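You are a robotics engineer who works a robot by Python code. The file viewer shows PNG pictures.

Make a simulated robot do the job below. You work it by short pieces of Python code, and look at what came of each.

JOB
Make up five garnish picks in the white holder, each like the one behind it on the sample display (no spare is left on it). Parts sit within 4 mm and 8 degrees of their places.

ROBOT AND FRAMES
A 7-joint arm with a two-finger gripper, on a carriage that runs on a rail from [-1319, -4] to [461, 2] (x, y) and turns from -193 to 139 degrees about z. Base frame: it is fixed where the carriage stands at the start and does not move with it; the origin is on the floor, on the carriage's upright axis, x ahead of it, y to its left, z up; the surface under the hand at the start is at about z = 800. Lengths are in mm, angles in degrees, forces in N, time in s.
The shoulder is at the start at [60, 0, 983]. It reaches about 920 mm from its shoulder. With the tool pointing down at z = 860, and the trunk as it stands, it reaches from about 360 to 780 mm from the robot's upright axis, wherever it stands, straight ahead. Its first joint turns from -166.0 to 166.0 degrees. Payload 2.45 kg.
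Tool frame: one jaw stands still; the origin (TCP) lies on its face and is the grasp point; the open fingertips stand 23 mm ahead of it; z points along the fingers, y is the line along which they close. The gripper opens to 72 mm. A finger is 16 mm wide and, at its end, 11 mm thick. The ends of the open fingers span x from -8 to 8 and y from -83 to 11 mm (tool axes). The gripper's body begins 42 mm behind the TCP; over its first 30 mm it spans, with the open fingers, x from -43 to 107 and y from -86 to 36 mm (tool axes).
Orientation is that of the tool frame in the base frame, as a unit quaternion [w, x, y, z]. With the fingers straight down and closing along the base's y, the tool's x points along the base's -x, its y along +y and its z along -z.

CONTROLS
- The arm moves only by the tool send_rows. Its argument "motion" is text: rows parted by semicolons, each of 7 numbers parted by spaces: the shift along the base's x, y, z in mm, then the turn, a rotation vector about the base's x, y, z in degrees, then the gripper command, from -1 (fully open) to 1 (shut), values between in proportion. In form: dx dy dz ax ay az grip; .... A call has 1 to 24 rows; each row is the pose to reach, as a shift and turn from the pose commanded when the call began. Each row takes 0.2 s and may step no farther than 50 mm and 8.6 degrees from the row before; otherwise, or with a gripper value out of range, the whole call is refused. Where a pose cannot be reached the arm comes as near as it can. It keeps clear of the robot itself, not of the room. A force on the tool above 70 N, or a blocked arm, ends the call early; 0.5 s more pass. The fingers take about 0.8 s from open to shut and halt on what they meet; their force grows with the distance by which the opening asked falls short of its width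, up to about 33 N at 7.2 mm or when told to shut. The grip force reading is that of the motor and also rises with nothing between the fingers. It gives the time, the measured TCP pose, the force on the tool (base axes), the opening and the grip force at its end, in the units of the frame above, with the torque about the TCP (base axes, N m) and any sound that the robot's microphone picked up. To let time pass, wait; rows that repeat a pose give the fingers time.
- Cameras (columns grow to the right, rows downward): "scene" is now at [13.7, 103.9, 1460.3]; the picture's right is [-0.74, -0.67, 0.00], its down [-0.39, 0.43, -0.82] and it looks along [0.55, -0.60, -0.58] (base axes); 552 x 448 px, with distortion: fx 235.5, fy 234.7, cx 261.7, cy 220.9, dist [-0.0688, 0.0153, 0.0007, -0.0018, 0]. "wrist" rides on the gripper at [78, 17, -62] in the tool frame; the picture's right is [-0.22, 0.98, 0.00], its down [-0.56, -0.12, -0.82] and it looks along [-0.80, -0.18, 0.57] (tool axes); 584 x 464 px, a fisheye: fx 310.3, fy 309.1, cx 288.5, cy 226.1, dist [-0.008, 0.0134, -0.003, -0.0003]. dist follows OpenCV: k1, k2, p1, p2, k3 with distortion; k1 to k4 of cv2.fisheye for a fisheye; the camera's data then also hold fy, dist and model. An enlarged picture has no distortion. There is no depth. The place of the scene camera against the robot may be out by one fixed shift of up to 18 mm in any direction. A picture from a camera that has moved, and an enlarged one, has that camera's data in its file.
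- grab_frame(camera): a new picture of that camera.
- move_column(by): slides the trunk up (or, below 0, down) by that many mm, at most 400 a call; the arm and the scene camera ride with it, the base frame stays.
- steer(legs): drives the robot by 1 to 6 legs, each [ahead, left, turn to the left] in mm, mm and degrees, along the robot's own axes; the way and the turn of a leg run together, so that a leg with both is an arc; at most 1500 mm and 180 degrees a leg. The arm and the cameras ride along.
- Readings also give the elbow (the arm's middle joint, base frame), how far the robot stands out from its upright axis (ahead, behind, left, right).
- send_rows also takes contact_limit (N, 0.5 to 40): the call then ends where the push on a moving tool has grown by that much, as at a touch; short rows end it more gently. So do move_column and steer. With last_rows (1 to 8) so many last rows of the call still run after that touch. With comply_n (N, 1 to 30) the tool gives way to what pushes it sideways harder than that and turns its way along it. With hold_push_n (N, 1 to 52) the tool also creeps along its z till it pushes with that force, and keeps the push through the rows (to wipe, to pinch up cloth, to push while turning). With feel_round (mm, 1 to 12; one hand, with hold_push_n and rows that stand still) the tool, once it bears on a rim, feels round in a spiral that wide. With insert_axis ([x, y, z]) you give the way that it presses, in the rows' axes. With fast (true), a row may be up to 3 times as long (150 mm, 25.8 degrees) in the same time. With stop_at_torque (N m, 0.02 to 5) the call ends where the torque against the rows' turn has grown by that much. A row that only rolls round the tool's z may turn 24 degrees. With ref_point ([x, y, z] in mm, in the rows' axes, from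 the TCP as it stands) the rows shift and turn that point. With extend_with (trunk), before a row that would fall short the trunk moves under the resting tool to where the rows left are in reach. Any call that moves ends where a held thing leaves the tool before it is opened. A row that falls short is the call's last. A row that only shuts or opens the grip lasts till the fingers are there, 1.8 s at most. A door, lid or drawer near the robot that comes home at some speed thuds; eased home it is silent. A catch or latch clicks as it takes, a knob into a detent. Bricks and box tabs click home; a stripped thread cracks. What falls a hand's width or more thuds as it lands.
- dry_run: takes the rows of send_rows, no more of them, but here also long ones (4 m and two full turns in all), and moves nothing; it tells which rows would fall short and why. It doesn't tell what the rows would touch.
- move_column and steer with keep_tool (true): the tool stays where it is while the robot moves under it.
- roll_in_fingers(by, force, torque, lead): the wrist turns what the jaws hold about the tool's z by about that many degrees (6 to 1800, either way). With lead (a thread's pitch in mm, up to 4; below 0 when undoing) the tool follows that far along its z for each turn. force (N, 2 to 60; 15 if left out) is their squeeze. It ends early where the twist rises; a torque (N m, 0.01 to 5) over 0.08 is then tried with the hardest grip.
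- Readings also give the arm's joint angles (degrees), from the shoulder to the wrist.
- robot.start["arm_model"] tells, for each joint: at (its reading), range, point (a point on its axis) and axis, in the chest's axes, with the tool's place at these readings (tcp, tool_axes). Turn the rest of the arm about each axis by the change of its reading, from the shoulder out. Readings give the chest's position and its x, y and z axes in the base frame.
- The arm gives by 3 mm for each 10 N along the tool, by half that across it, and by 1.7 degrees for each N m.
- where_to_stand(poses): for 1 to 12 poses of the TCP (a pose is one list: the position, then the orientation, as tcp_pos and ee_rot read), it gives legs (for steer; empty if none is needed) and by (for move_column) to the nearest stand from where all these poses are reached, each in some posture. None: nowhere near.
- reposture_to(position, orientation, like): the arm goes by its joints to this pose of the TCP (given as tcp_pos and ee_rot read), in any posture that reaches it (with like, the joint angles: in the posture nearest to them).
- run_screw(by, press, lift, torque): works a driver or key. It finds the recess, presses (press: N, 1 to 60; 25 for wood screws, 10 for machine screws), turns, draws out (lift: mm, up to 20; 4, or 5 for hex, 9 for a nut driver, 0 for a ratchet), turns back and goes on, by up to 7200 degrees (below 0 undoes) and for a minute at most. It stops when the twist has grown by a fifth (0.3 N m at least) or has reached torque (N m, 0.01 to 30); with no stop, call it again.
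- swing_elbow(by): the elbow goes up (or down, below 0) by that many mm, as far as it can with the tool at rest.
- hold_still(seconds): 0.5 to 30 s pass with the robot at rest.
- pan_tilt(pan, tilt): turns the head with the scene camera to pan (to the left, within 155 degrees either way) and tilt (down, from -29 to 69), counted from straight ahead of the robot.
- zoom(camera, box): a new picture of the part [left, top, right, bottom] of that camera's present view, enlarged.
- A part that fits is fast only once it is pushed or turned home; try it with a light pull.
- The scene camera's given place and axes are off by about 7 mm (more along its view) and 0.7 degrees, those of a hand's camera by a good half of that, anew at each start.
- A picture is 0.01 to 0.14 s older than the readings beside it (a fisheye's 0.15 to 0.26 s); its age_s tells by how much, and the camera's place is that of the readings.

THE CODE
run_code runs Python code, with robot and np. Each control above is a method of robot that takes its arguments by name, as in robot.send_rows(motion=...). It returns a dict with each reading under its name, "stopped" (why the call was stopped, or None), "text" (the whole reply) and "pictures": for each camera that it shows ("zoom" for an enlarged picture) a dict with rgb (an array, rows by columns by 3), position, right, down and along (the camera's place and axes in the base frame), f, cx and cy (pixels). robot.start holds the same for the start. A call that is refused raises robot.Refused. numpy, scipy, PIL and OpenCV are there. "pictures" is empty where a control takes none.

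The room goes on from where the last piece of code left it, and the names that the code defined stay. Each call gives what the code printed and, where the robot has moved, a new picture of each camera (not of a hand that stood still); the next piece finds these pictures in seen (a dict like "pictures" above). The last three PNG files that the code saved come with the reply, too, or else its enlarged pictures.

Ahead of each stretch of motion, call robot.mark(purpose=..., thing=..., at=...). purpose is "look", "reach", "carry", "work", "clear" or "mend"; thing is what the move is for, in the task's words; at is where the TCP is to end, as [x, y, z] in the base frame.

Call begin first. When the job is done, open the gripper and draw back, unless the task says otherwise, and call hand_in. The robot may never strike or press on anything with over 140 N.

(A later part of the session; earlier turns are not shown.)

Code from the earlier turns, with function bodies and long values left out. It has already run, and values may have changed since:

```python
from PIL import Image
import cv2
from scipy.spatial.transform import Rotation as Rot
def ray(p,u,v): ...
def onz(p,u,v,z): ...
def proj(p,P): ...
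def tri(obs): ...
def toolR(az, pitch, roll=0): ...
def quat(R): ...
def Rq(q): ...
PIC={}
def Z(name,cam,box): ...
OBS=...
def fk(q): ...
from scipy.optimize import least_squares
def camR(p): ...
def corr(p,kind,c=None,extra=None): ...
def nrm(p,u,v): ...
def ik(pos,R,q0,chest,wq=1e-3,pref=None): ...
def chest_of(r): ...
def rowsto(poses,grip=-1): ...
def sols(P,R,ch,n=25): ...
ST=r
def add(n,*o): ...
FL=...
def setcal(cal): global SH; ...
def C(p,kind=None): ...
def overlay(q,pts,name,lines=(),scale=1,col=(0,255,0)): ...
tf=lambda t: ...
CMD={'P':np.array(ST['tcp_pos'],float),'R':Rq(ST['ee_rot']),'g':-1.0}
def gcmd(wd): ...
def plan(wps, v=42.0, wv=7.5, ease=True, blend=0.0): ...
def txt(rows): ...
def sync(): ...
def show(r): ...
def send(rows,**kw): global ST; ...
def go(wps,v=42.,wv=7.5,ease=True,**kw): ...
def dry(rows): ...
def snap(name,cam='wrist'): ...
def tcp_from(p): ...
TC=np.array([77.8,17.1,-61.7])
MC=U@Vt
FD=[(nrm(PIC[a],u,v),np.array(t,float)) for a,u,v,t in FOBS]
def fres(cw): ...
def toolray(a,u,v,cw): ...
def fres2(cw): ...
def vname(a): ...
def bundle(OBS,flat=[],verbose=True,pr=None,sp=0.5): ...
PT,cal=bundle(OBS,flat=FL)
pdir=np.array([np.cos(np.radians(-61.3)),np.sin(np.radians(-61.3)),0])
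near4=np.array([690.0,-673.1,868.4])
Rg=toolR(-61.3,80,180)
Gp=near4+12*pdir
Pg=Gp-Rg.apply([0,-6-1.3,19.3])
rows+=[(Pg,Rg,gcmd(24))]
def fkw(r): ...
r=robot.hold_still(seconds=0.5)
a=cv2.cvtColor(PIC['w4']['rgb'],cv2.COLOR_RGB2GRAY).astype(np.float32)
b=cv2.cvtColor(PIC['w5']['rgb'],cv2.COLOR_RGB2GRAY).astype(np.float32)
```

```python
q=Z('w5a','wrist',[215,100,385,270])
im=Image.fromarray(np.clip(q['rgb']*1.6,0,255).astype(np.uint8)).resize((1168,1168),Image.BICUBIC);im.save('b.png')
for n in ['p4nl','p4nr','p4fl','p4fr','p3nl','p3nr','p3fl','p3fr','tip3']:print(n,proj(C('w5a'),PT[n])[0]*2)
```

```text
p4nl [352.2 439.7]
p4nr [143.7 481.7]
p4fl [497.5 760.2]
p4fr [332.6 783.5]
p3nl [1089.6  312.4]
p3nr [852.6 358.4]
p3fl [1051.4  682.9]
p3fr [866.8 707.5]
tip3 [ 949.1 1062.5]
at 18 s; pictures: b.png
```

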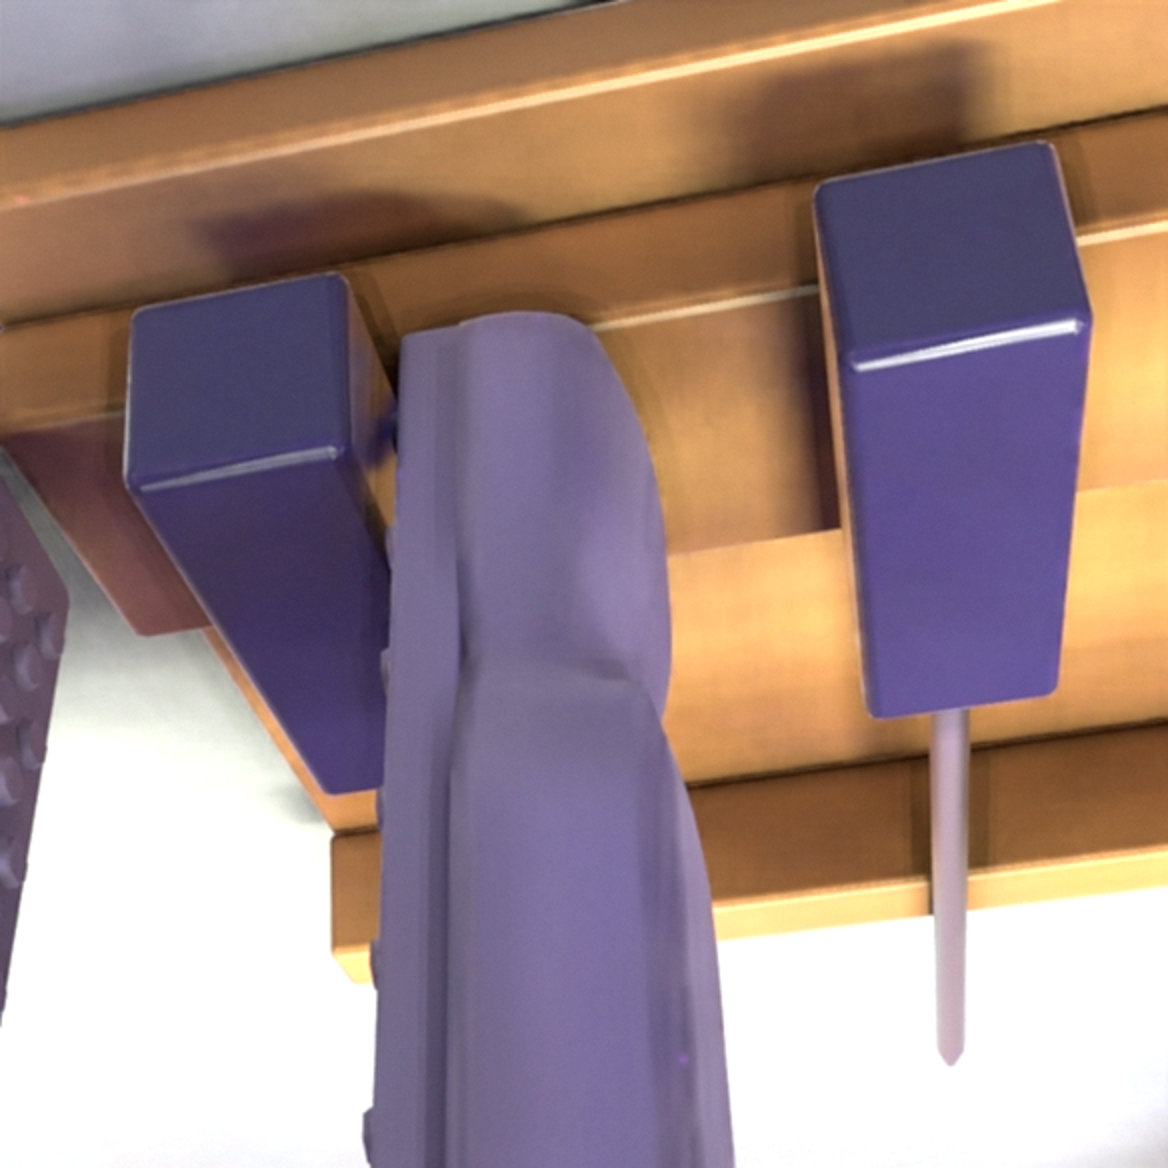

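```python
add('p4nl',('w5a',349/2,446/2));add('p4nr',('w5a',125/2,487/2));add('p4fr',('w5a',326/2,796/2))
add('p3nl',('w5a',1093/2,319/2));add('p3nr',('w5a',843/2,363/2));add('p3fl',('w5a',1057/2,694/2));add('p3fr',('w5a',868/2,720/2));add('tip3',('w5a',950/2,1066/2))
OBS['p3nl']=[o for o in OBS['p3nl'] if o[0]!='w2r'];OBS['p3nr']=[o for o in OBS['p3nr'] if o[0]!='w2r']
PT,cal=bundle(OBS,flat=FL,pr=['p','tip','h0','b1','g3','g4']);setcal(cal)
def toolpose(p):
    if isinstance(p,str):p=PIC[p]
    R=camR(p)@MC.T;return np.array(p['position'])-R@TC,Rot.from_matrix(R)
Tp,TR=toolpose('w5')
for n in ['p4nl','p4nr','p4fl','p4fr']:print(n,TR.inv().apply(PT[n]-Tp))
tip4=PT['tip3']+((PT['p4fl']+PT['p4fr']+PT['p4nl']+PT['p4nr'])-(PT['p3fl']+PT['p3fr']+PT['p3nl']+PT['p3nr']))/4
print('tip',TR.inv().apply(tip4-Tp))
send([(CMD['P'],CMD['R'],1.0)])
snap('w6');Z('w6a','wrist',[215,100,385,270])
```

```text
cost 38.7 cw [3.44, 1.3, 0.47, -0.25, 0.34, 0.06] [0.56, 0.66, 1.38, 0.11, 0.14, 0.12] cs [1.24, -0.83, 3.27, -0.02, -0.16, 0.01] sh [-1.5  8.9 -4.1]
worst [('p4nl', 'w2r', np.float64(2.1)), ('hcA', 's0c', np.float64(1.9)), ('hcB', 's1a', np.float64(1.4)), ('p4nr', 'w2r', np.float64(1.4)), ('p4fl', 's2r', np.float64(1.2)), ('hcA', 's1a', np.float64(1.2))]
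views {'s0': [0.1, -0.0, 0.0], 's1': [0.1, 0.1, -0.1], 's2': [-0.2, -0.0, 0.1], 'w0': [0.0, 0.1, -0.0], 'w1': [-0.3, -0.1, 0.1], 'w2': [0.3, 0.0, 0.2], 'w3': [-0.3, 0.3, 0.1], 'w5': [0.3, -0.3, -0.3]}
h0 [1173.1 -566.2  872.7] [2.2 2.2 1.6] 913
g4 [1176.9 -658.8  860.9] [2.3 2.4 1.8] 976
g3 [1188.4 -607.2  861.8] [3.1 2.6 2.2] 951
b1 [1276.4 -543.4  860.9] [2.8 2.5 1.9] 983
tip0 [ 873.1 -708.7  870.4] [1.2 1.7 1.4] 823
tip1 [ 841.5 -725.8  870.5] [1.2 1.7 1.4] 822
tip2 [ 809.6 -743.   870.5] [1.1 1.7 1.4] 823
p3nl [ 726.6 -652.4  874.9] [0.9 1.2 1.3] 707
p3nr [ 716.4 -657.8  875.1] [0.8 1.3 1.3] 708
p3fl [ 743.2 -683.1  875.1] [0.9 1.4 1.3] 742
p3fr [ 732.6 -688.1  875.4] [0.9 1.4 1.3] 742
p4nl [ 694.8 -669.7  874.8] [0.7 1.3 1.3] 712
p4nr [ 684.7 -674.9  875.3] [0.7 1.3 1.3] 714
p4fl [ 711.5 -700.3  875. ] [0.8 1.4 1.4] 746
p4fr [ 701.3 -705.4  875.4] [0.8 1.4 1.3] 748
tip3 [ 778.3 -760.   870.5] [1.  1.8 1.4] 826
p4nl [10.8 -1.4 11.5]
p4nr [ 11.1 -12.8  10.9]
p4fl [-23.5  -1.5  17.2]
p4fr [-23.2 -12.9  16.8]
tip [-105.9   -7.9   36.1]
t 18.7 tcp [699.9, -675.3, 887.5] err [-0.7  1.9  0.1] [0.23, -0.14, 0.1] F [-0.8, -0.1, -0.9] w 10.9 32.9 q [33.7, 52.0, -4.6, 69.4, -7.6, 57.7, -32.7] elb [616.1, -361.8, 1204.3] chz 982.4 stop None
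   ['mean force: [-0.02, -0.06, 0.02]', "joints allow a turn about the tool's z of: [260.0, -160.0]"]
at 19 s; pictures: scene, wrist, 074_zoom.png
```

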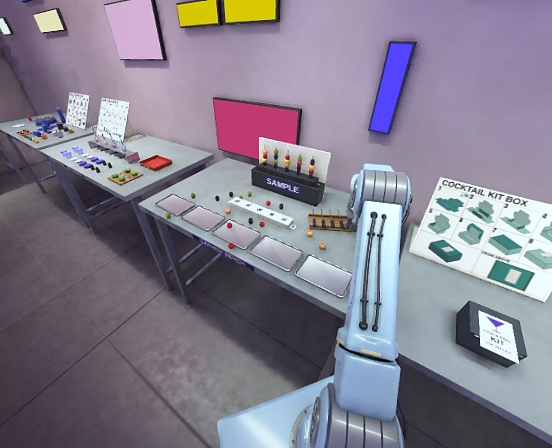

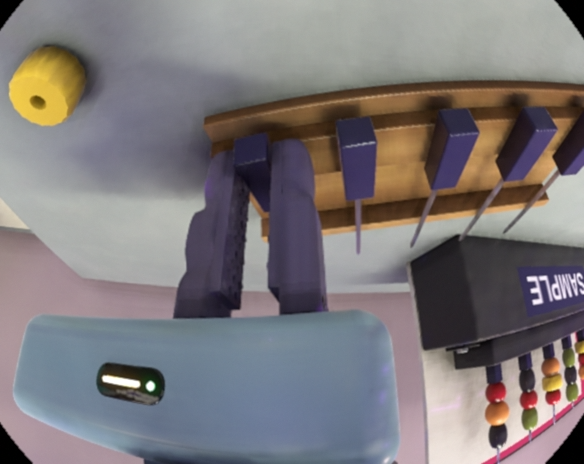

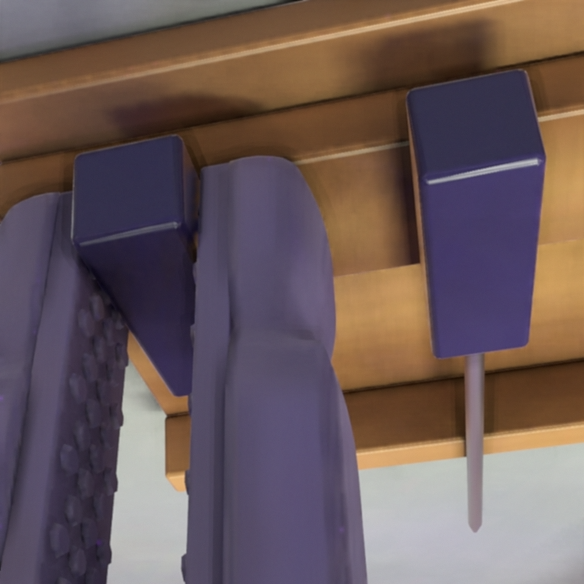

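```python
TIP=np.array([-106,-5.7,36.3])
Pg_tool=CMD['P'].copy();Rg_tool=CMD['R']
def tipat(X,R): return np.array(X,float)-R.apply(TIP)
Rh=toolR(-34,9);Ph=tipat([1236,-530,897],Rh);print(Ph)
wps=[(Pg_tool+[0,0,30],Rg_tool,None,0.7)]
P1=Pg_tool+[10,15,70]
wps.append((P1,toolR(-61,75,186),None))
for s_ in np.linspace(0,1,9)[1:]:
    P=P1+(Ph-P1)*s_**1.3+np.array([0,0,75])*np.sin(np.pi*min(1,s_**0.7))
    wps.append((P,toolR(-61+27*s_,75-66*s_,186+174*s_),None))
rows=plan(wps,v=45,wv=8.2);print(len(rows),dry(rows))
ch=chest_of(ST);q=np.array(ST['joint angles'])
for P,R,g in rows[::2]+rows[-1:]:
    q,e,ea=ik(P,R,q,ch,wq=0.05);print(P,'tip',P+R.apply(TIP),'cam',P+R.apply([107,17,-55]),q,round(e,1))
```

```text
[1216.8 -523.9 1007.4]
24 every row is in reach
[ 700.6 -677.2  904.6] tip [ 748.7 -777.   887.2] cam [ 660.3 -568.2  940.2] [ 33.6  51.   -4.9  68.4  -8.4  59.8 -33.1] 0.0
[ 718.8 -659.9  970.4] tip [ 750.3 -767.5  965.5] cam [ 694.8 -543.1  993.6] [ 31.   42.6  -6.5  74.3  -3.2  55.1 -22.6] 0.0
[ 746.6 -652.3 1012. ] tip [ 751.8 -764.4 1014.7] cam [ 748.3 -531.9 1028.1] [27.  38.5 -9.4 76.3  3.  50.8 -7.8] 0.0
[ 785.9 -641.6 1031.3] tip [ 765.8 -752.  1034.5] cam [ 811.1 -524.  1048. ] [ 22.3  36.3 -11.6  78.8  11.   43.9   7.2] 0.0
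[ 829.9 -629.6 1042.1] tip [ 788.2 -733.7 1038. ] cam [ 874.2 -519.2 1067. ] [ 17.6  35.2 -13.2  81.   20.   36.3  21.3] 0.0
[ 877.4 -616.6 1046.9] tip [ 820.  -711.3 1028.6] cam [ 933.8 -516.6 1086.4] [ 13.4  35.3 -13.4  82.5  30.3  28.2  33.9] 0.0
[ 927.4 -603.  1046.9] tip [ 862.1 -686.2 1009.5] cam [ 987.8 -515.1 1105.1] [ 10.7  36.3 -10.9  83.1  42.2  19.3  44.1] 0.0
[ 979.8 -588.7 1042.8] tip [ 915.8 -659.3  983.7] cam [1034.6 -514.  1121.4] [12.2 38.3 -1.5 82.3 55.1  8.5 50.9] 0.0
[1034.2 -573.8 1035.8] tip [ 980.7 -631.   955.4] cam [1074.3 -513.5 1133.3] [20.3 43.1 19.3 79.7 56.7 -6.1 63.4] 0.1
[1089.7 -558.7 1027.5] tip [1054.1 -601.3  930.1] cam [1108.5 -513.7 1138.8] [ 23.9  51.1  35.6  75.2  51.3 -18.1  79.6] 0.0
[1146.2 -543.2 1018.6] tip [1133.8 -570.2  910.4] cam [1139.1 -514.6 1136.4] [ 23.2  60.4  47.6  68.1  44.7 -26.1  93.6] 0.0
[1203.9 -527.5 1009.4] tip [1217.2 -537.3  898.5] cam [1169.3 -516.7 1125.4] [ 19.2  70.4  57.9  57.4  36.3 -28.4 104.6] 0.0
[1216.8 -523.9 1007.4] tip [1236. -530.  897.] cam [1176.2 -517.  1121.7] [ 17.8  72.8  60.3  54.3  34.  -28.4 106.9] 0.0
at 19 s; pictures: scene, wrist
```

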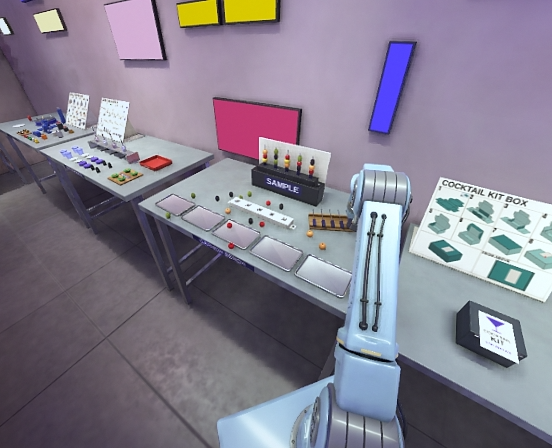

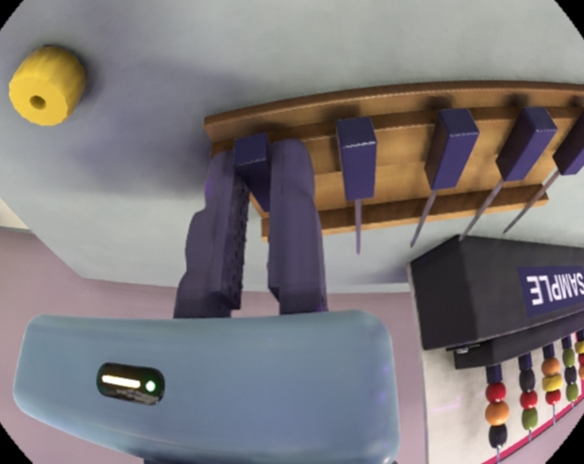

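```python
robot.mark(purpose='carry',thing='pick, to the far black olive',at=Ph.tolist())
send(rows)
def settle(t=0.5):
    global ST
    ST=robot.hold_still(seconds=t)
LOG=[]
def look(n,t=0.5):
    settle(t);snap('w%d'%n);snap('s%d'%n,'scene')
    Tp,TR=toolpose('w%d'%n);LOG.append((n,CMD['P'].copy(),CMD['R'],np.array(ST['tcp_pos']),Rq(ST['ee_rot']),Tp,TR,fkw(ST)))
    print('look',n,'cam-cmd',Tp-CMD['P'],(TR*CMD['R'].inv()).as_rotvec(degrees=True).round(2).tolist(),'tcp-cmd',np.array(ST['tcp_pos'])-CMD['P'],(Rq(ST['ee_rot'])*CMD['R'].inv()).as_rotvec(degrees=True).round(2).tolist(),'fk-cmd',fkw(ST)-CMD['P'],'F',ST.get('mean force'))
look(7)
def zoomat(name,cam,P,half):
    p=C(vname(name)) ;u,v=proj(p,P)[0];H,W=p['rgb'].shape[:2];hy=half*(H/W if cam=='scene' else 1)
    u=np.clip(u,half,W-half);v=np.clip(v,hy,H-hy)
    return Z(name,cam,[float(u-half),float(v-hy),float(u+half),float(v+hy)])
Tp,TR=toolpose('w7')
zoomat('s7a','scene',Tp+TR.apply([-40,0,-20]),50);Z('w7a','wrist',[250,110,470,330])
```

```text
t 24.0 tcp [1215.4, -524.6, 1008.0] err [-1.4 -0.7  0.6] [-0.22, -0.02, -0.16] F [-0.4, -0.1, -0.6] w 10.9 32.6 q [19.0, 74.9, 66.2, 54.7, 34.7, -30.6, 101.5] elb [751.5, -347.0, 1073.6] chz 982.5 stop None
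   ["joints allow a turn about the tool's z of: [130.0, -360.0]"]
look 7 cam-cmd [-2.6  0.6 -1. ] [-0.14, 0.15, -0.11] tcp-cmd [-2.4  1.1 -0.6] [-0.2, 0.05, -0.13] fk-cmd [-0.4  2.   0.7] F [0.01, 0.0, -0.08]
at 24 s; pictures: scene, wrist, 082_zoom.png, 083_zoom.png
```

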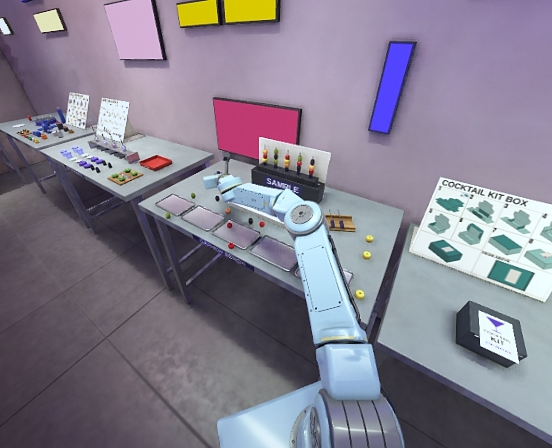

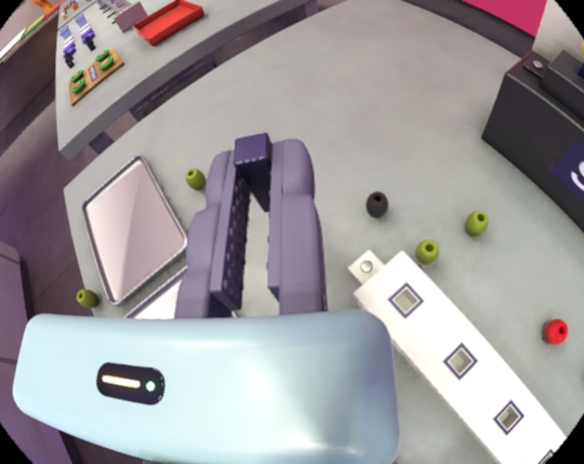

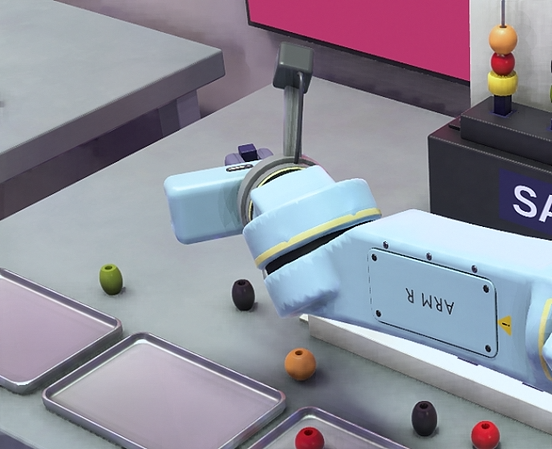

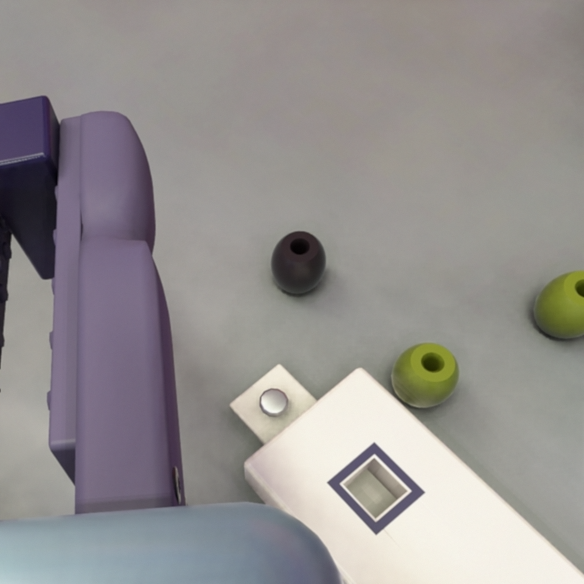

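```python
Z('w7b','wrist',[350,180,500,330]);Z('w7c','wrist',[420,300,584,464]);Z('s7b','scene',[185,180,245,229])
for k in('w7b','w7c','s7b'):
    print(k,{n:proj(C(k),PT[n])[0].round().tolist() for n in ['h0','h1','h2','h3','b1','b2','g3','g4','r4','g2','o1']})
```

```text
w7b {'h0': [178.0, 411.0], 'h1': [412.0, 649.0], 'h2': [730.0, 975.0], 'h3': [1196.0, 1449.0], 'b1': [-159.0, 186.0], 'b2': [81.0, 118.0], 'g3': [247.0, 267.0], 'g4': [434.0, 175.0], 'r4': [915.0, 616.0], 'g2': [-461.0, 45.0], 'o1': [-50.0, 628.0]}
w7c {'h0': [43.0, -2.0], 'h1': [124.0, 80.0], 'h2': [234.0, 193.0], 'h3': [395.0, 357.0], 'b1': [-73.0, -80.0], 'b2': [10.0, -103.0], 'g3': [67.0, -52.0], 'g4': [132.0, -84.0], 'r4': [298.0, 69.0], 'g2': [-178.0, -129.0], 'o1': [-36.0, 73.0]}
s7b {'h0': [486.0, 194.0], 'h1': [584.0, 232.0], 'h2': [686.0, 273.0], 'h3': [795.0, 315.0], 'b1': [302.0, 171.0], 'b2': [427.0, 134.0], 'g3': [515.0, 167.0], 'g4': [593.0, 131.0], 'r4': [764.0, 214.0], 'g2': [80.0, 145.0], 'o1': [398.0, 286.0]}
at 24 s; pictures: 085_zoom.png, 086_zoom.png, 087_zoom.png
```

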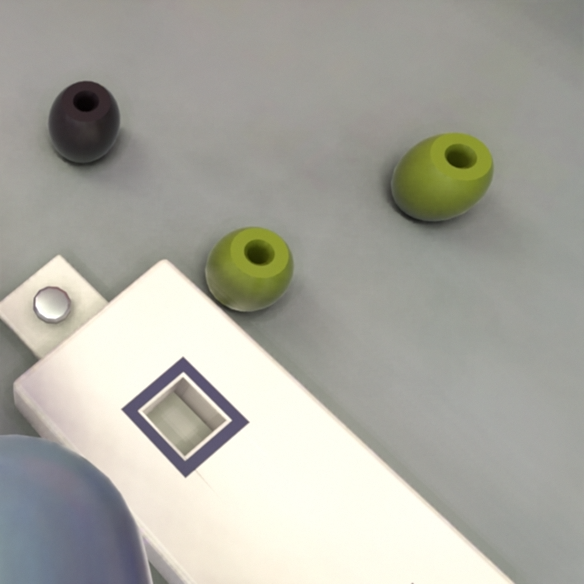

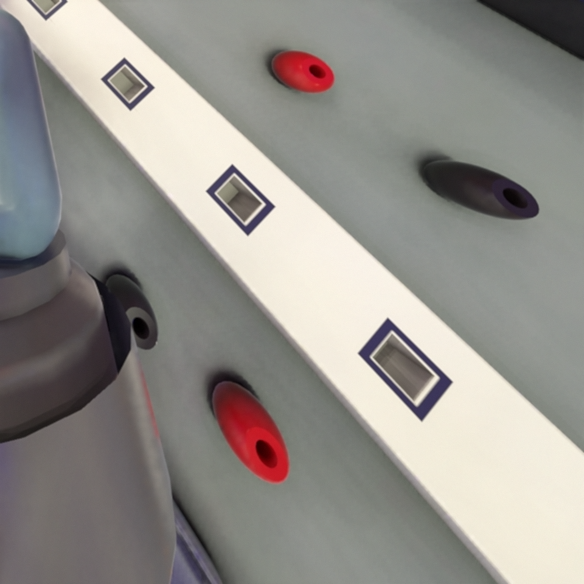

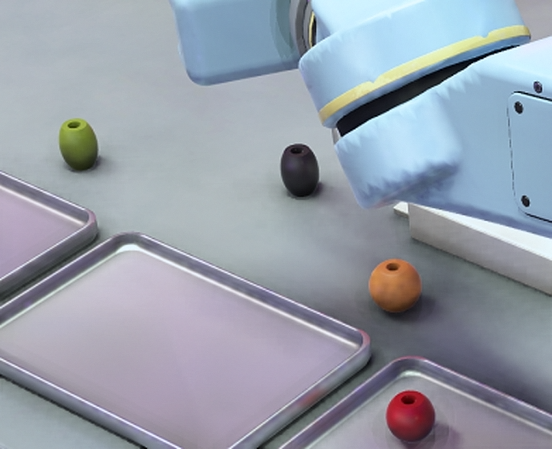

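```python
Z('w7d','wrist',[60,150,220,320]);Z('s7c','scene',[150,190,210,239])
for k in('w7d','s7c'):
    print(k,{n:proj(C(k),PT[n])[0].round().tolist() for n in ['g1','g2']})
```

```text
w7d {'g1': [140.0, 484.0], 'g2': [513.0, 135.0]}
s7c {'g1': [171.0, 233.0], 'g2': [401.0, 55.0]}
at 24 s; pictures: 088_zoom.png, 089_zoom.png
```

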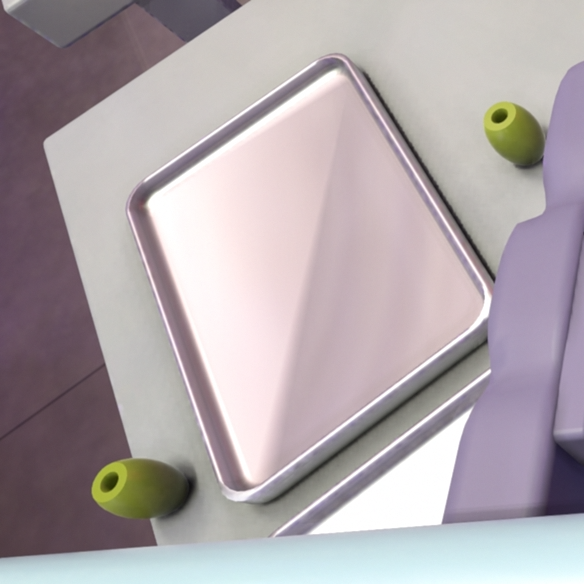

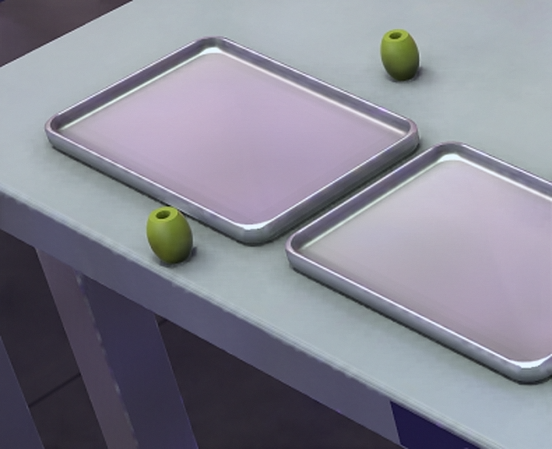

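```python
print(PIC['s2']['position'],PIC['s7']['position'],PIC['s2']['along'].round(4).tolist(),PIC['s7']['along'].round(4).tolist())
def quadc(c):
    a,b,c_,d=[np.r_[x,1.] for x in c];x=np.cross(np.cross(a,c_),np.cross(b,d));return tuple(x[:2]/x[2])
add('h0',('w7b',*quadc([(184,357),(249.5,421.5),(186,477),(121,409.5)])))
add('h1',('w7c',*quadc([(125,57.5),(154.5,88),(131,110),(101,79)])))
add('h2',('w7c',*quadc([(232.5,164.5),(275,205.5),(248.5,235.5),(206.5,192)])))
add('h3',('w7c',*quadc([(388,318.5),(453,382),(422.5,420.5),(358.5,353)])))
add('b2',('w7b',84.5,122));add('g3',('w7b',250,268.5));add('g4',('w7b',441.5,176.5));add('r4',('w7c',302.5,71.5));add('b4',('w7c',480,188.5));add('r3',('w7c',250.5,431))
add('g1',('w7d',140,488),('s7c',169.5,235));add('g2',('w7d',514.5,134.5),('s7c',399.5,55.5));add('b1',('s7b',299.5,170));add('o1',('s7b',394.5,286));add('r1',('s7b',410.5,416))
add('Tb2',('w7b',86,101),('s2a',157,104));add('Tg3',('w7b',258.5,252),('s2a',214.5,126));add('Tg4',('w7b',460.5,156),('s2a',266.5,102.5))
add('Tg1',('w7d',109.5,484),('s7c',164,214.5));add('Tg2',('w7d',499.5,115.5),('s7c',396,36))
add('Tb4',('w7c',514,198),('s2h',266,65));add('Tr4',('w7c',317.5,71.5),('s2h',87,24))
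FL[1]=(['b1','b2','b3','b4','g1','g2','g3','g4'],0.4)
FL.append((['Tb2','Tg3','Tg4','Tg1','Tg2','Tb4'],0.3))
OBS['g3']=[o for o in OBS['g3'] if o[0][0]=='w']
PT,cal=bundle(OBS,flat=FL,pr=['h','b','g','T','r','o','y','tip']);setcal(cal)
Tp,TR=toolpose('w7');print('tip',Tp+TR.apply(TIP))
```

```text
[ 583.9   95.8 1455.3] [ 584.    95.9 1455.3] [0.4454, -0.6505, -0.6153] [0.4456, -0.6504, -0.6152]
cost 42.9 cw [3.35, 1.37, 0.63, -0.25, 0.34, 0.08] [0.46, 0.58, 1.02, 0.09, 0.08, 0.09] cs [1.33, -0.89, 4.0, 0.01, -0.17, 0.04] sh [-2.2  8.3 -4.4]
worst [('p4nl', 'w2r', np.float64(2.1)), ('hcA', 's0c', np.float64(2.1)), ('hcB', 's1a', np.float64(1.4)), ('p4nr', 'w2r', np.float64(1.4)), ('hcB', 's0c', np.float64(1.2)), ('hcB', 's2h', np.float64(1.2))]
views {'s0': [0.2, -0.0, -0.0], 's1': [0.1, 0.1, -0.1], 's2': [-0.2, 0.0, 0.1], 's7': [-0.1, -0.0, 0.0], 'w0': [0.0, 0.1, -0.0], 'w1': [-0.4, -0.1, 0.2], 'w2': [0.3, -0.0, 0.2], 'w3': [-0.4, 0.3, 0.1], 'w5': [0.3, -0.3, -0.2], 'w7': [0.2, -0.1, -0.2]}
h4 [ 932.1 -567.4  873.5] [0.9 0.9 1.1] 741
h3 [ 992.2 -567.2  873.6] [0.9 0.8 1.1] 780
h2 [1052.2 -566.6  873.6] [0.9 0.8 1.1] 822
h1 [1111.9 -566.3  873.6] [1.  0.9 1.1] 866
h0 [1171.8 -566.1  873.5] [0.9 0.8 1.1] 912
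b4 [ 996.9 -652.7  861.7] [0.9 0.9 1.1] 848
r4 [1060.8 -646.2  859.3] [1.  0.9 1.1] 885
g4 [1175.9 -658.8  861.6] [1.  0.9 1.1] 975
g3 [1188.2 -607.4  861.5] [1.  0.9 1.2] 951
b2 [1245.7 -607.   861.5] [1.1 0.9 1.2] 995
b1 [1275.9 -543.8  861.6] [1.4 1.1 1.2] 983
g2 [1388.7 -497.8  861.5] [1.5 0.9 1.2] 1056
o1 [1169.4 -495.2  861.2] [1.5 1.3 1.3] 867
b3 [1046.2 -493.7  861.6] [1.1 1.  1.2] 769
r3 [ 998.7 -504.5  859.2] [0.9 0.9 1.2] 740
r1 [1098.1 -423.2  863. ] [1.3 1.  1.4] 768
r2 [1019.5 -340.3  858.8] [1.2 0.8 1.2] 657
g1 [1357.8 -327.6  861.5] [1.3 0.9 1.1] 958
o2 [ 813.3 -557.4  861.3] [0.9 0.9 1.2] 662
o3 [ 747.  -521.3  861.2] [0.9 0.9 1.2] 597
y1 [ 615.9 -660.4  858.1] [1.1 1.6 1.7] 681
y2 [ 601.5 -568.4  857.8] [1.3 1.5 1.7] 588
y3 [ 575.3 -395.3  858. ] [1.2 1.  1.7] 414
tip0 [ 872.7 -708.6  870.7] [1.  1.  1.1] 822
tip1 [ 841.2 -725.7  870.8] [1.  1.1 1.1] 822
tip2 [ 809.3 -742.8  870.8] [0.9 1.1 1.1] 823
hcA [ 901.4 -542.5  873.4] [0.9 1.1 1.1] 702
hcB [ 902.9 -591.4  873.5] [0.9 1.1 1.1] 741
tip3 [ 778.  -759.8  870.7] [0.9 1.3 1.1] 826
Tb2 [1245.8 -606.9  873.2] [1.1 0.9 1.2] 995
Tg3 [1188.4 -607.2  873.1] [1.  0.9 1.2] 951
Tg4 [1175.9 -658.8  873.1] [1.  1.  1.2] 975
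Tg1 [1357.  -327.7  873.1] [1.4 1.  1.1] 957
Tg2 [1388.9 -498.3  873.1] [1.5 0.9 1.2] 1056
Tb4 [ 996.8 -652.4  873.1] [1.  1.1 1.1] 847
Tr4 [1060.7 -646.2  868.4] [1.  1.2 1.4] 885
tip [1233.1 -529.7  896. ]
at 24 s; pictures: none, as the robot has not moved
```

```python
q=Z('w7e','wrist',[215,100,385,270])
ims=[Image.fromarray(np.clip(PIC[k]['rgb']*g_,0,255).astype(np.uint8)).crop((40,120,220,420)).resize((540,900),Image.BICUBIC) for k,g_ in(('w5a',1.8),('w6a',1.8),('w7e',1.3))]
W_=Image.new('RGB',(1620,900));[W_.paste(im,(540*i,0)) for i,im in enumerate(ims)];W_.save('a.png')
```

```text
at 24 s; pictures: a.png
```

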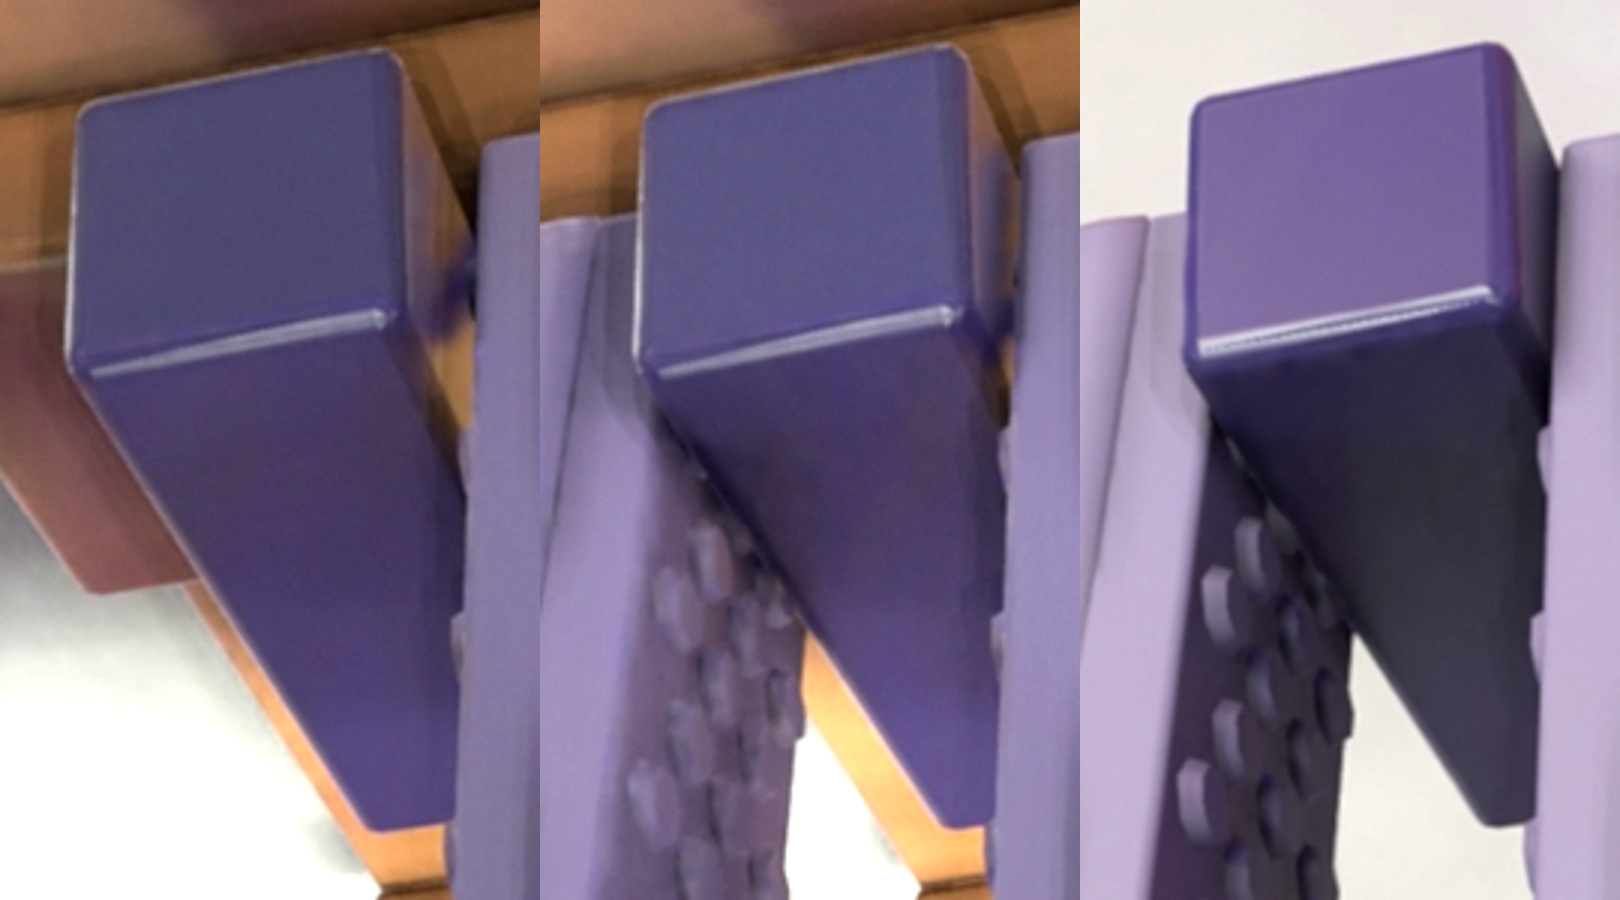

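```python
TIP=np.array([-106,-5.8,36.3])
BIAS=np.array([-2.3,0.9,-0.7])
ZTOP=873.2;ZT=849.3
b1=np.array([1275.7,-543.7,ZTOP])
robot.mark(purpose='work',thing='far black olive, drawn nearer with the pick',at=tipat(b1+[0,0,-20],Rh).tolist())
go([(tipat(b1+[-4,1.5,12],Rh)-BIAS,Rh,None),(tipat(b1+[0,0,3.5],Rh)-BIAS,Rh,None,0.5)],v=20)
look(8)
def tipnow(n):
    Tp,TR=toolpose('w%d'%n);return Tp+TR.apply(TIP),np.array(ST['tcp_pos'])+Rq(ST['ee_rot']).apply(TIP)
print(tipnow(8))
Z('s8a','scene',[185,170,245,219]);Z('w8a','wrist',[360,200,520,360])
print({n:proj(C('w8a'),PT[n])[0].round(1).tolist() for n in ['Tb2','Tg3','Tg4','h0']})
```

```text
t 25.8 tcp [1258.3, -537.6, 989.7] err [-0.5  1.   1.9] [-0.2, 0.05, -0.13] F [0.5, -0.3, -0.1] w 10.9 33.0 q [6.6, 79.9, 55.6, 29.1, 49.3, -15.9, 85.5] elb [818.1, -294.0, 1030.6] chz 982.5 stop None
   ["joints allow a turn about the tool's z of: [140.0, -360.0]"]
look 8 cam-cmd [-2.6  0.5 -0.1] [-0.25, 0.11, -0.13] tcp-cmd [-0.6  1.1  1.8] [-0.18, 0.14, -0.15] fk-cmd [-0.7  1.1  1.2] F [-0.12, 0.0, -0.16]
(array([1275.2, -544.7,  877.3]), array([1277.1, -543.9,  879.2]))
{'Tb2': [119.4, 137.1], 'Tg3': [306.1, 305.2], 'Tg4': [510.9, 207.9], 'h0': [237.7, 483.9]}
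at 26 s; pictures: scene, wrist, 095_zoom.png, 096_zoom.png
```

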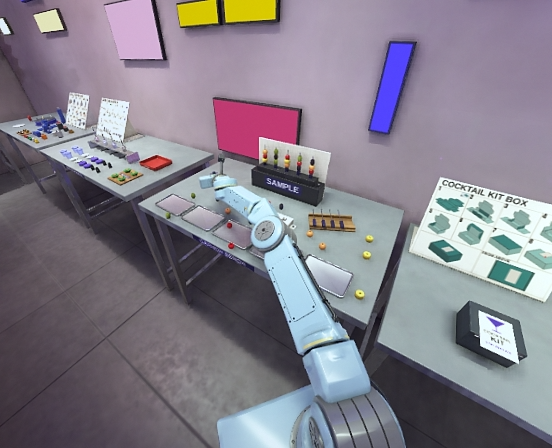

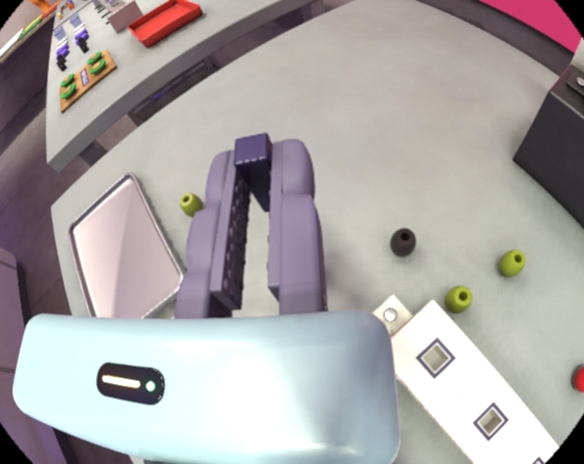

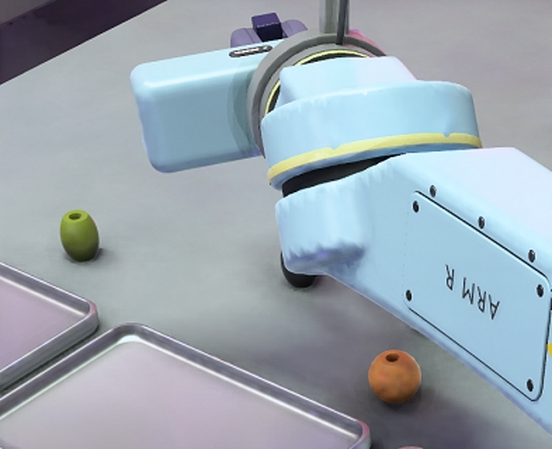

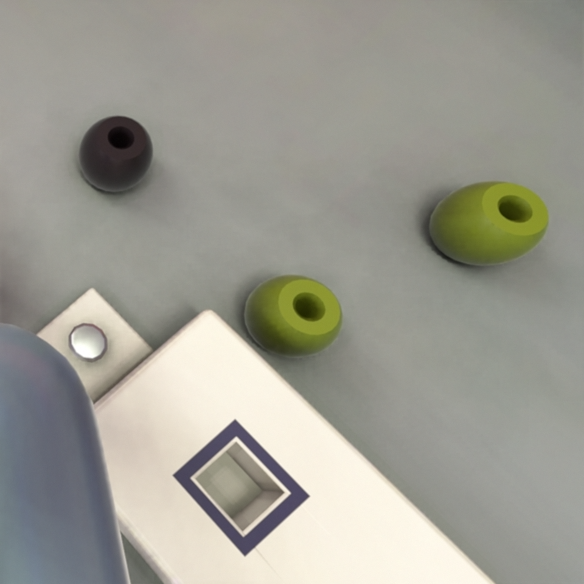

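```python
def lower(dxy,steps,**kw):
    P=CMD['P']+np.array([dxy[0],dxy[1],0.]);rows=[]
    for s_ in steps:
        P=P+[0,0,-s_];rows.append((P.copy(),CMD['R'],CMD['g']))
    return send(rows,**kw)
lower((0,0.8),[1.5,2,2,2,2.5,4,5,5],contact_limit=2.0)
look(9);print(tipnow(9))
Z('s9a','scene',[185,175,245,224])
```

```text
t 28.4 tcp [1258.1, -537.4, 964.0] err [-0.7  0.4  0.2] [-0.18, 0.14, -0.15] F [0.0, 0.5, -0.5] w 10.9 32.9 q [7.5, 82.2, 59.1, 30.3, 39.8, -17.2, 91.7] elb [816.5, -299.5, 1018.0] chz 982.4 stop None
   ["joints allow a turn about the tool's z of: [140.0, -360.0]"]
look 9 cam-cmd [-2.   1.1 -0.4] [-0.15, 0.15, -0.2] tcp-cmd [-0.8  0.5  0.4] [-0.19, 0.05, 0.02] fk-cmd [-0.7  0.8  0.3] F [0.38, 0.12, -0.17]
(array([1275.7, -543. ,  853. ]), array([1277.1, -543.6,  853.8]))
at 29 s; pictures: scene, wrist, 102_zoom.png
```

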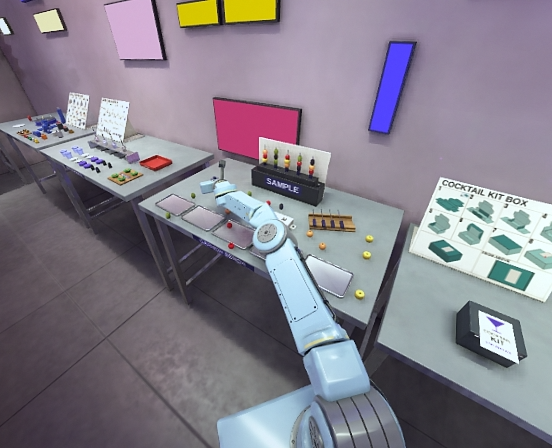

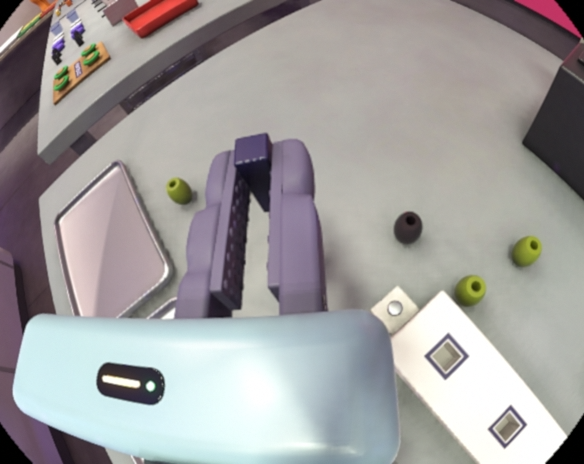

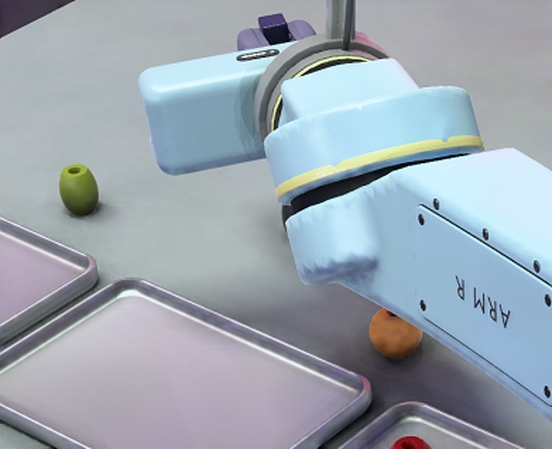

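```python
print([onz(C('s7b'),u,v,858) for u,v in[(135,234),(368,338),(410,358),(97,222)]])
BIAS=np.array([-2.2,0.9,-0.4])
ZD=853.0
dest=np.array([1218,-506,ZD]);d=dest-np.array([1275.7,-543.7,ZD]);d/=np.linalg.norm(d)
R2=toolR(-40,9)
robot.mark(purpose='work',thing='far black olive, drawn nearer with the pick',at=tipat(dest,Rh).tolist())
rows=plan([(tipat(dest+1.5*d,Rh)-BIAS,Rh,None)],v=12)
rows+=[(tipat(dest+[0,0,3],Rh)-BIAS,Rh,1.),(tipat(dest+[0,0,12],Rh)-BIAS,Rh,1.),(tipat(dest+[0,0,26],Rh)-BIAS,Rh,1.),(tipat(dest+[0,0,38],Rh)-BIAS,Rh,1.)]
send(rows)
g3=PT['Tg3'].copy()
robot.mark(purpose='reach',thing='green olive behind the holder, with the pick',at=tipat(g3+[0,0,4],R2).tolist())
go([(tipat(g3+[2,8,18],R2)-BIAS,R2,None),(tipat(g3+[0,0,4],R2)-BIAS,R2,None,0.45)],v=30)
look(10);print(tipnow(10),g3)
Z('s10a','scene',[190,175,250,224]);Z('w10a','wrist',[330,130,530,330])
print({n:proj(C('w10a'),PT[n])[0].round(1).tolist() for n in ['Tb2','Tg3','Tg4','Tr4']})
```

```text
[array([1308., -459.,  858.]), array([1156.3, -459.5,  858. ]), array([1130.4, -458.9,  858. ]), array([1331.4, -455.8,  858. ])]
t 31.4 tcp [1201.5, -499.6, 1003.1] err [0.5 1.3 1.3] [-0.18, 0.14, -0.15] F [0.2, -0.5, -0.1] w 10.9 33.6 q [22.7, 74.3, 69.3, 65.0, 32.5, -38.5, 106.4] elb [731.1, -362.5, 1079.9] chz 982.4 stop None
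   ["joints allow a turn about the tool's z of: [130.0, -360.0]"]
t 33.1 tcp [1172.4, -599.6, 988.5] err [0.3 0.5 0.6] [-0.05, 0.08, 0.1] F [0.5, -0.5, 0.4] w 10.9 32.6 q [23.0, 77.3, 65.5, 50.6, 32.6, -28.3, 101.4] elb [733.8, -361.9, 1056.7] chz 982.5 stop None
   ["joints allow a turn about the tool's z of: [130.0, -360.0]"]
look 10 cam-cmd [-1.6  1.8 -0.9] [-0.04, 0.1, 0.16] tcp-cmd [0.5 0.9 1. ] [-0.05, 0.08, 0.1] fk-cmd [-0.1  2.2  0.2] F [-0.31, -0.24, -0.37]
(array([1188.8, -606.2,  876.6]), array([1191. , -607.2,  878.5])) [1188.4 -607.2  873.1]
{'Tb2': [-149.7, 251.6], 'Tg3': [-41.0, 355.3], 'Tg4': [97.4, 272.2], 'Tr4': [419.9, 589.2]}
at 34 s; pictures: scene, wrist, 109_zoom.png, 110_zoom.png
```

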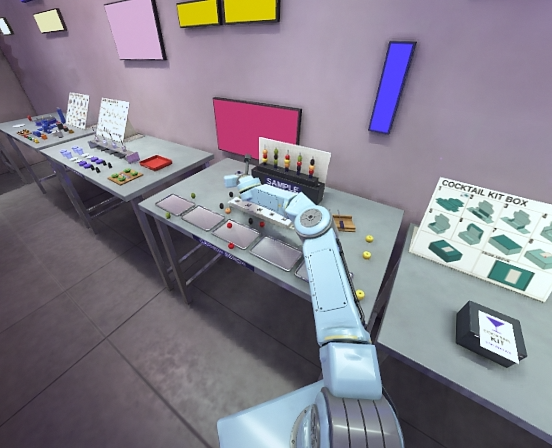

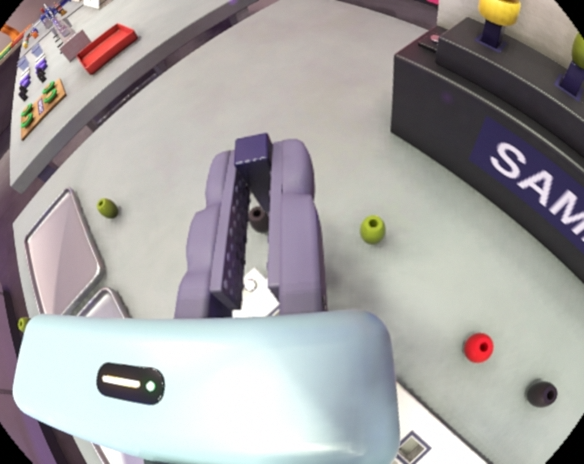

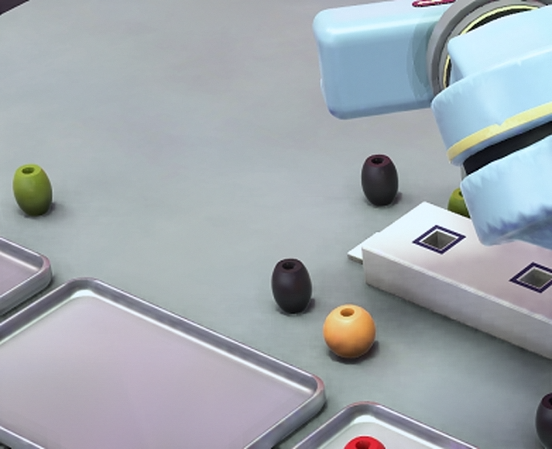

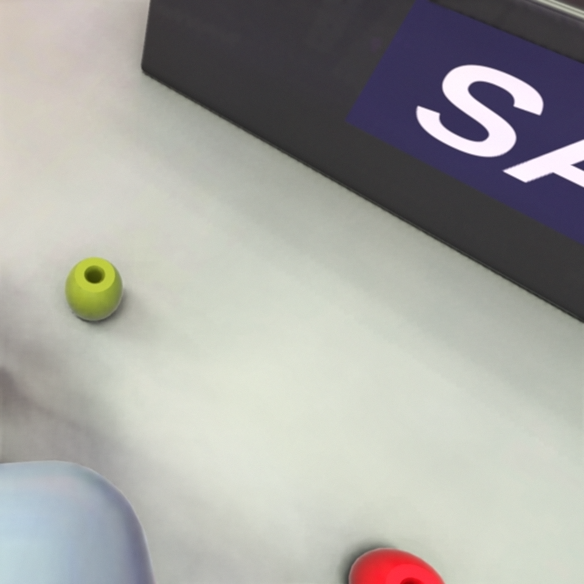

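```python
print('sample foot',[onz(C('w10a'),u,v,ZT) for u,v in[(142,72),(583,321)]],'rack',[onz(C('s2r'),u,v,ZT+2) for u,v in[(68,266),(60,140),(490,292)]])
print('b1',onz(C('s10a'),292.5,286,861.4),'o1',onz(C('s10a'),349.5,331.5,861.2),'b2',onz(C('s10a'),379.5,180,861.4))
robot.mark(purpose='work',thing='green olive, drawn nearer with the pick',at=tipat([935,-640,ZD],R2).tolist())
lower((0,0),[1.5,2,2,2,2.5,4,5,4.6],contact_limit=2.0)
if not ST['stopped']:
    BIAS=np.array([-1.5,0.8,-0.7]);R3=toolR(-48,9)
    dest=np.array([935,-640,ZD]);d=np.array([-40,-27,0.]);d/=np.linalg.norm(d)
    rows=plan([(tipat([1165,-613,ZD],R2)-BIAS,R2,None,0.6),(tipat([975,-614,ZD],toolR(-47,9))-BIAS,toolR(-47,9),None),(tipat(dest+1.5*d,R3)-BIAS,R3,None,0.7)],v=20)
    rows+=[(tipat(dest+[0,0,h],R3)-BIAS,R3,1.) for h in(3,12,26,40)]
    print(len(rows));send(rows)
    g4=PT['Tg4'].copy();R4=toolR(-42,9)
    robot.mark(purpose='reach',thing='second green olive, with the pick',at=tipat(g4+[0,0,4],R4).tolist())
    go([(tipat(g4+[-12,1,20],R4)-BIAS,R4,None),(tipat(g4+[0,0,4],R4)-BIAS,R4,None,0.35)],v=42)
    look(11);print(tipnow(11),g4)
    Z('w11a','wrist',[170,200,500,400])
```

```text
sample foot [array([1230.6, -750.3,  849.3]), array([1065.6, -751.3,  849.3])] rack [array([ 831.6, -593.4,  851.3]), array([ 875. , -676.3,  851.3]), array([ 673.3, -680.3,  851.3])]
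b1 [1217.8 -507.8  861.4] o1 [1169.9 -494.7  861.2] b2 [1246.7 -606.9  861.4]
t 35.6 tcp [1171.3, -598.1, 965.0] err [-0.8  2.   0.7] [-0.13, 0.11, 0.03] F [-0.3, -0.8, 0.0] w 10.9 32.4 q [23.3, 79.8, 67.0, 50.9, 28.3, -29.2, 103.6] elb [732.0, -370.7, 1040.5] chz 982.5 stop None
   ["joints allow a turn about the tool's z of: [130.0, -360.0]"]
21
t 40.2 tcp [918.5, -630.8, 1005.1] err [-0.8 -0.4  1. ] [0.19, 0.05, 0.06] F [-0.1, 0.2, -0.3] w 10.9 33.0 q [60.2, 70.6, 75.7, 95.9, 26.8, -47.2, 115.5] elb [490.9, -424.2, 1110.0] chz 982.4 stop None
   ["joints allow a turn about the tool's z of: [120.0, -360.0]"]
t 42.1 tcp [1158.3, -650.4, 989.6] err [-0.9  0.6  1.4] [0.02, -0.13, -0.51] F [-0.8, 0.3, -0.5] w 10.9 33.2 q [19.5, 78.6, 58.3, 36.3, 40.8, -18.0, 93.3] elb [749.9, -356.3, 1046.5] chz 982.5 stop None
   ["joints allow a turn about the tool's z of: [140.0, -360.0]"]
look 11 cam-cmd [-2.8  1.4 -0.7] [0.18, 0.03, -0.35] tcp-cmd [-1.3  0.5  1.6] [0.13, -0.09, -0.41] fk-cmd [-0.6  1.7  0.4] F [-0.01, 0.13, -0.13]
(array([1174.5, -657.9,  877.1]), array([1176.2, -659. ,  879.4])) [1175.9 -658.8  873.1]
at 43 s; pictures: scene, wrist, 118_zoom.png
```

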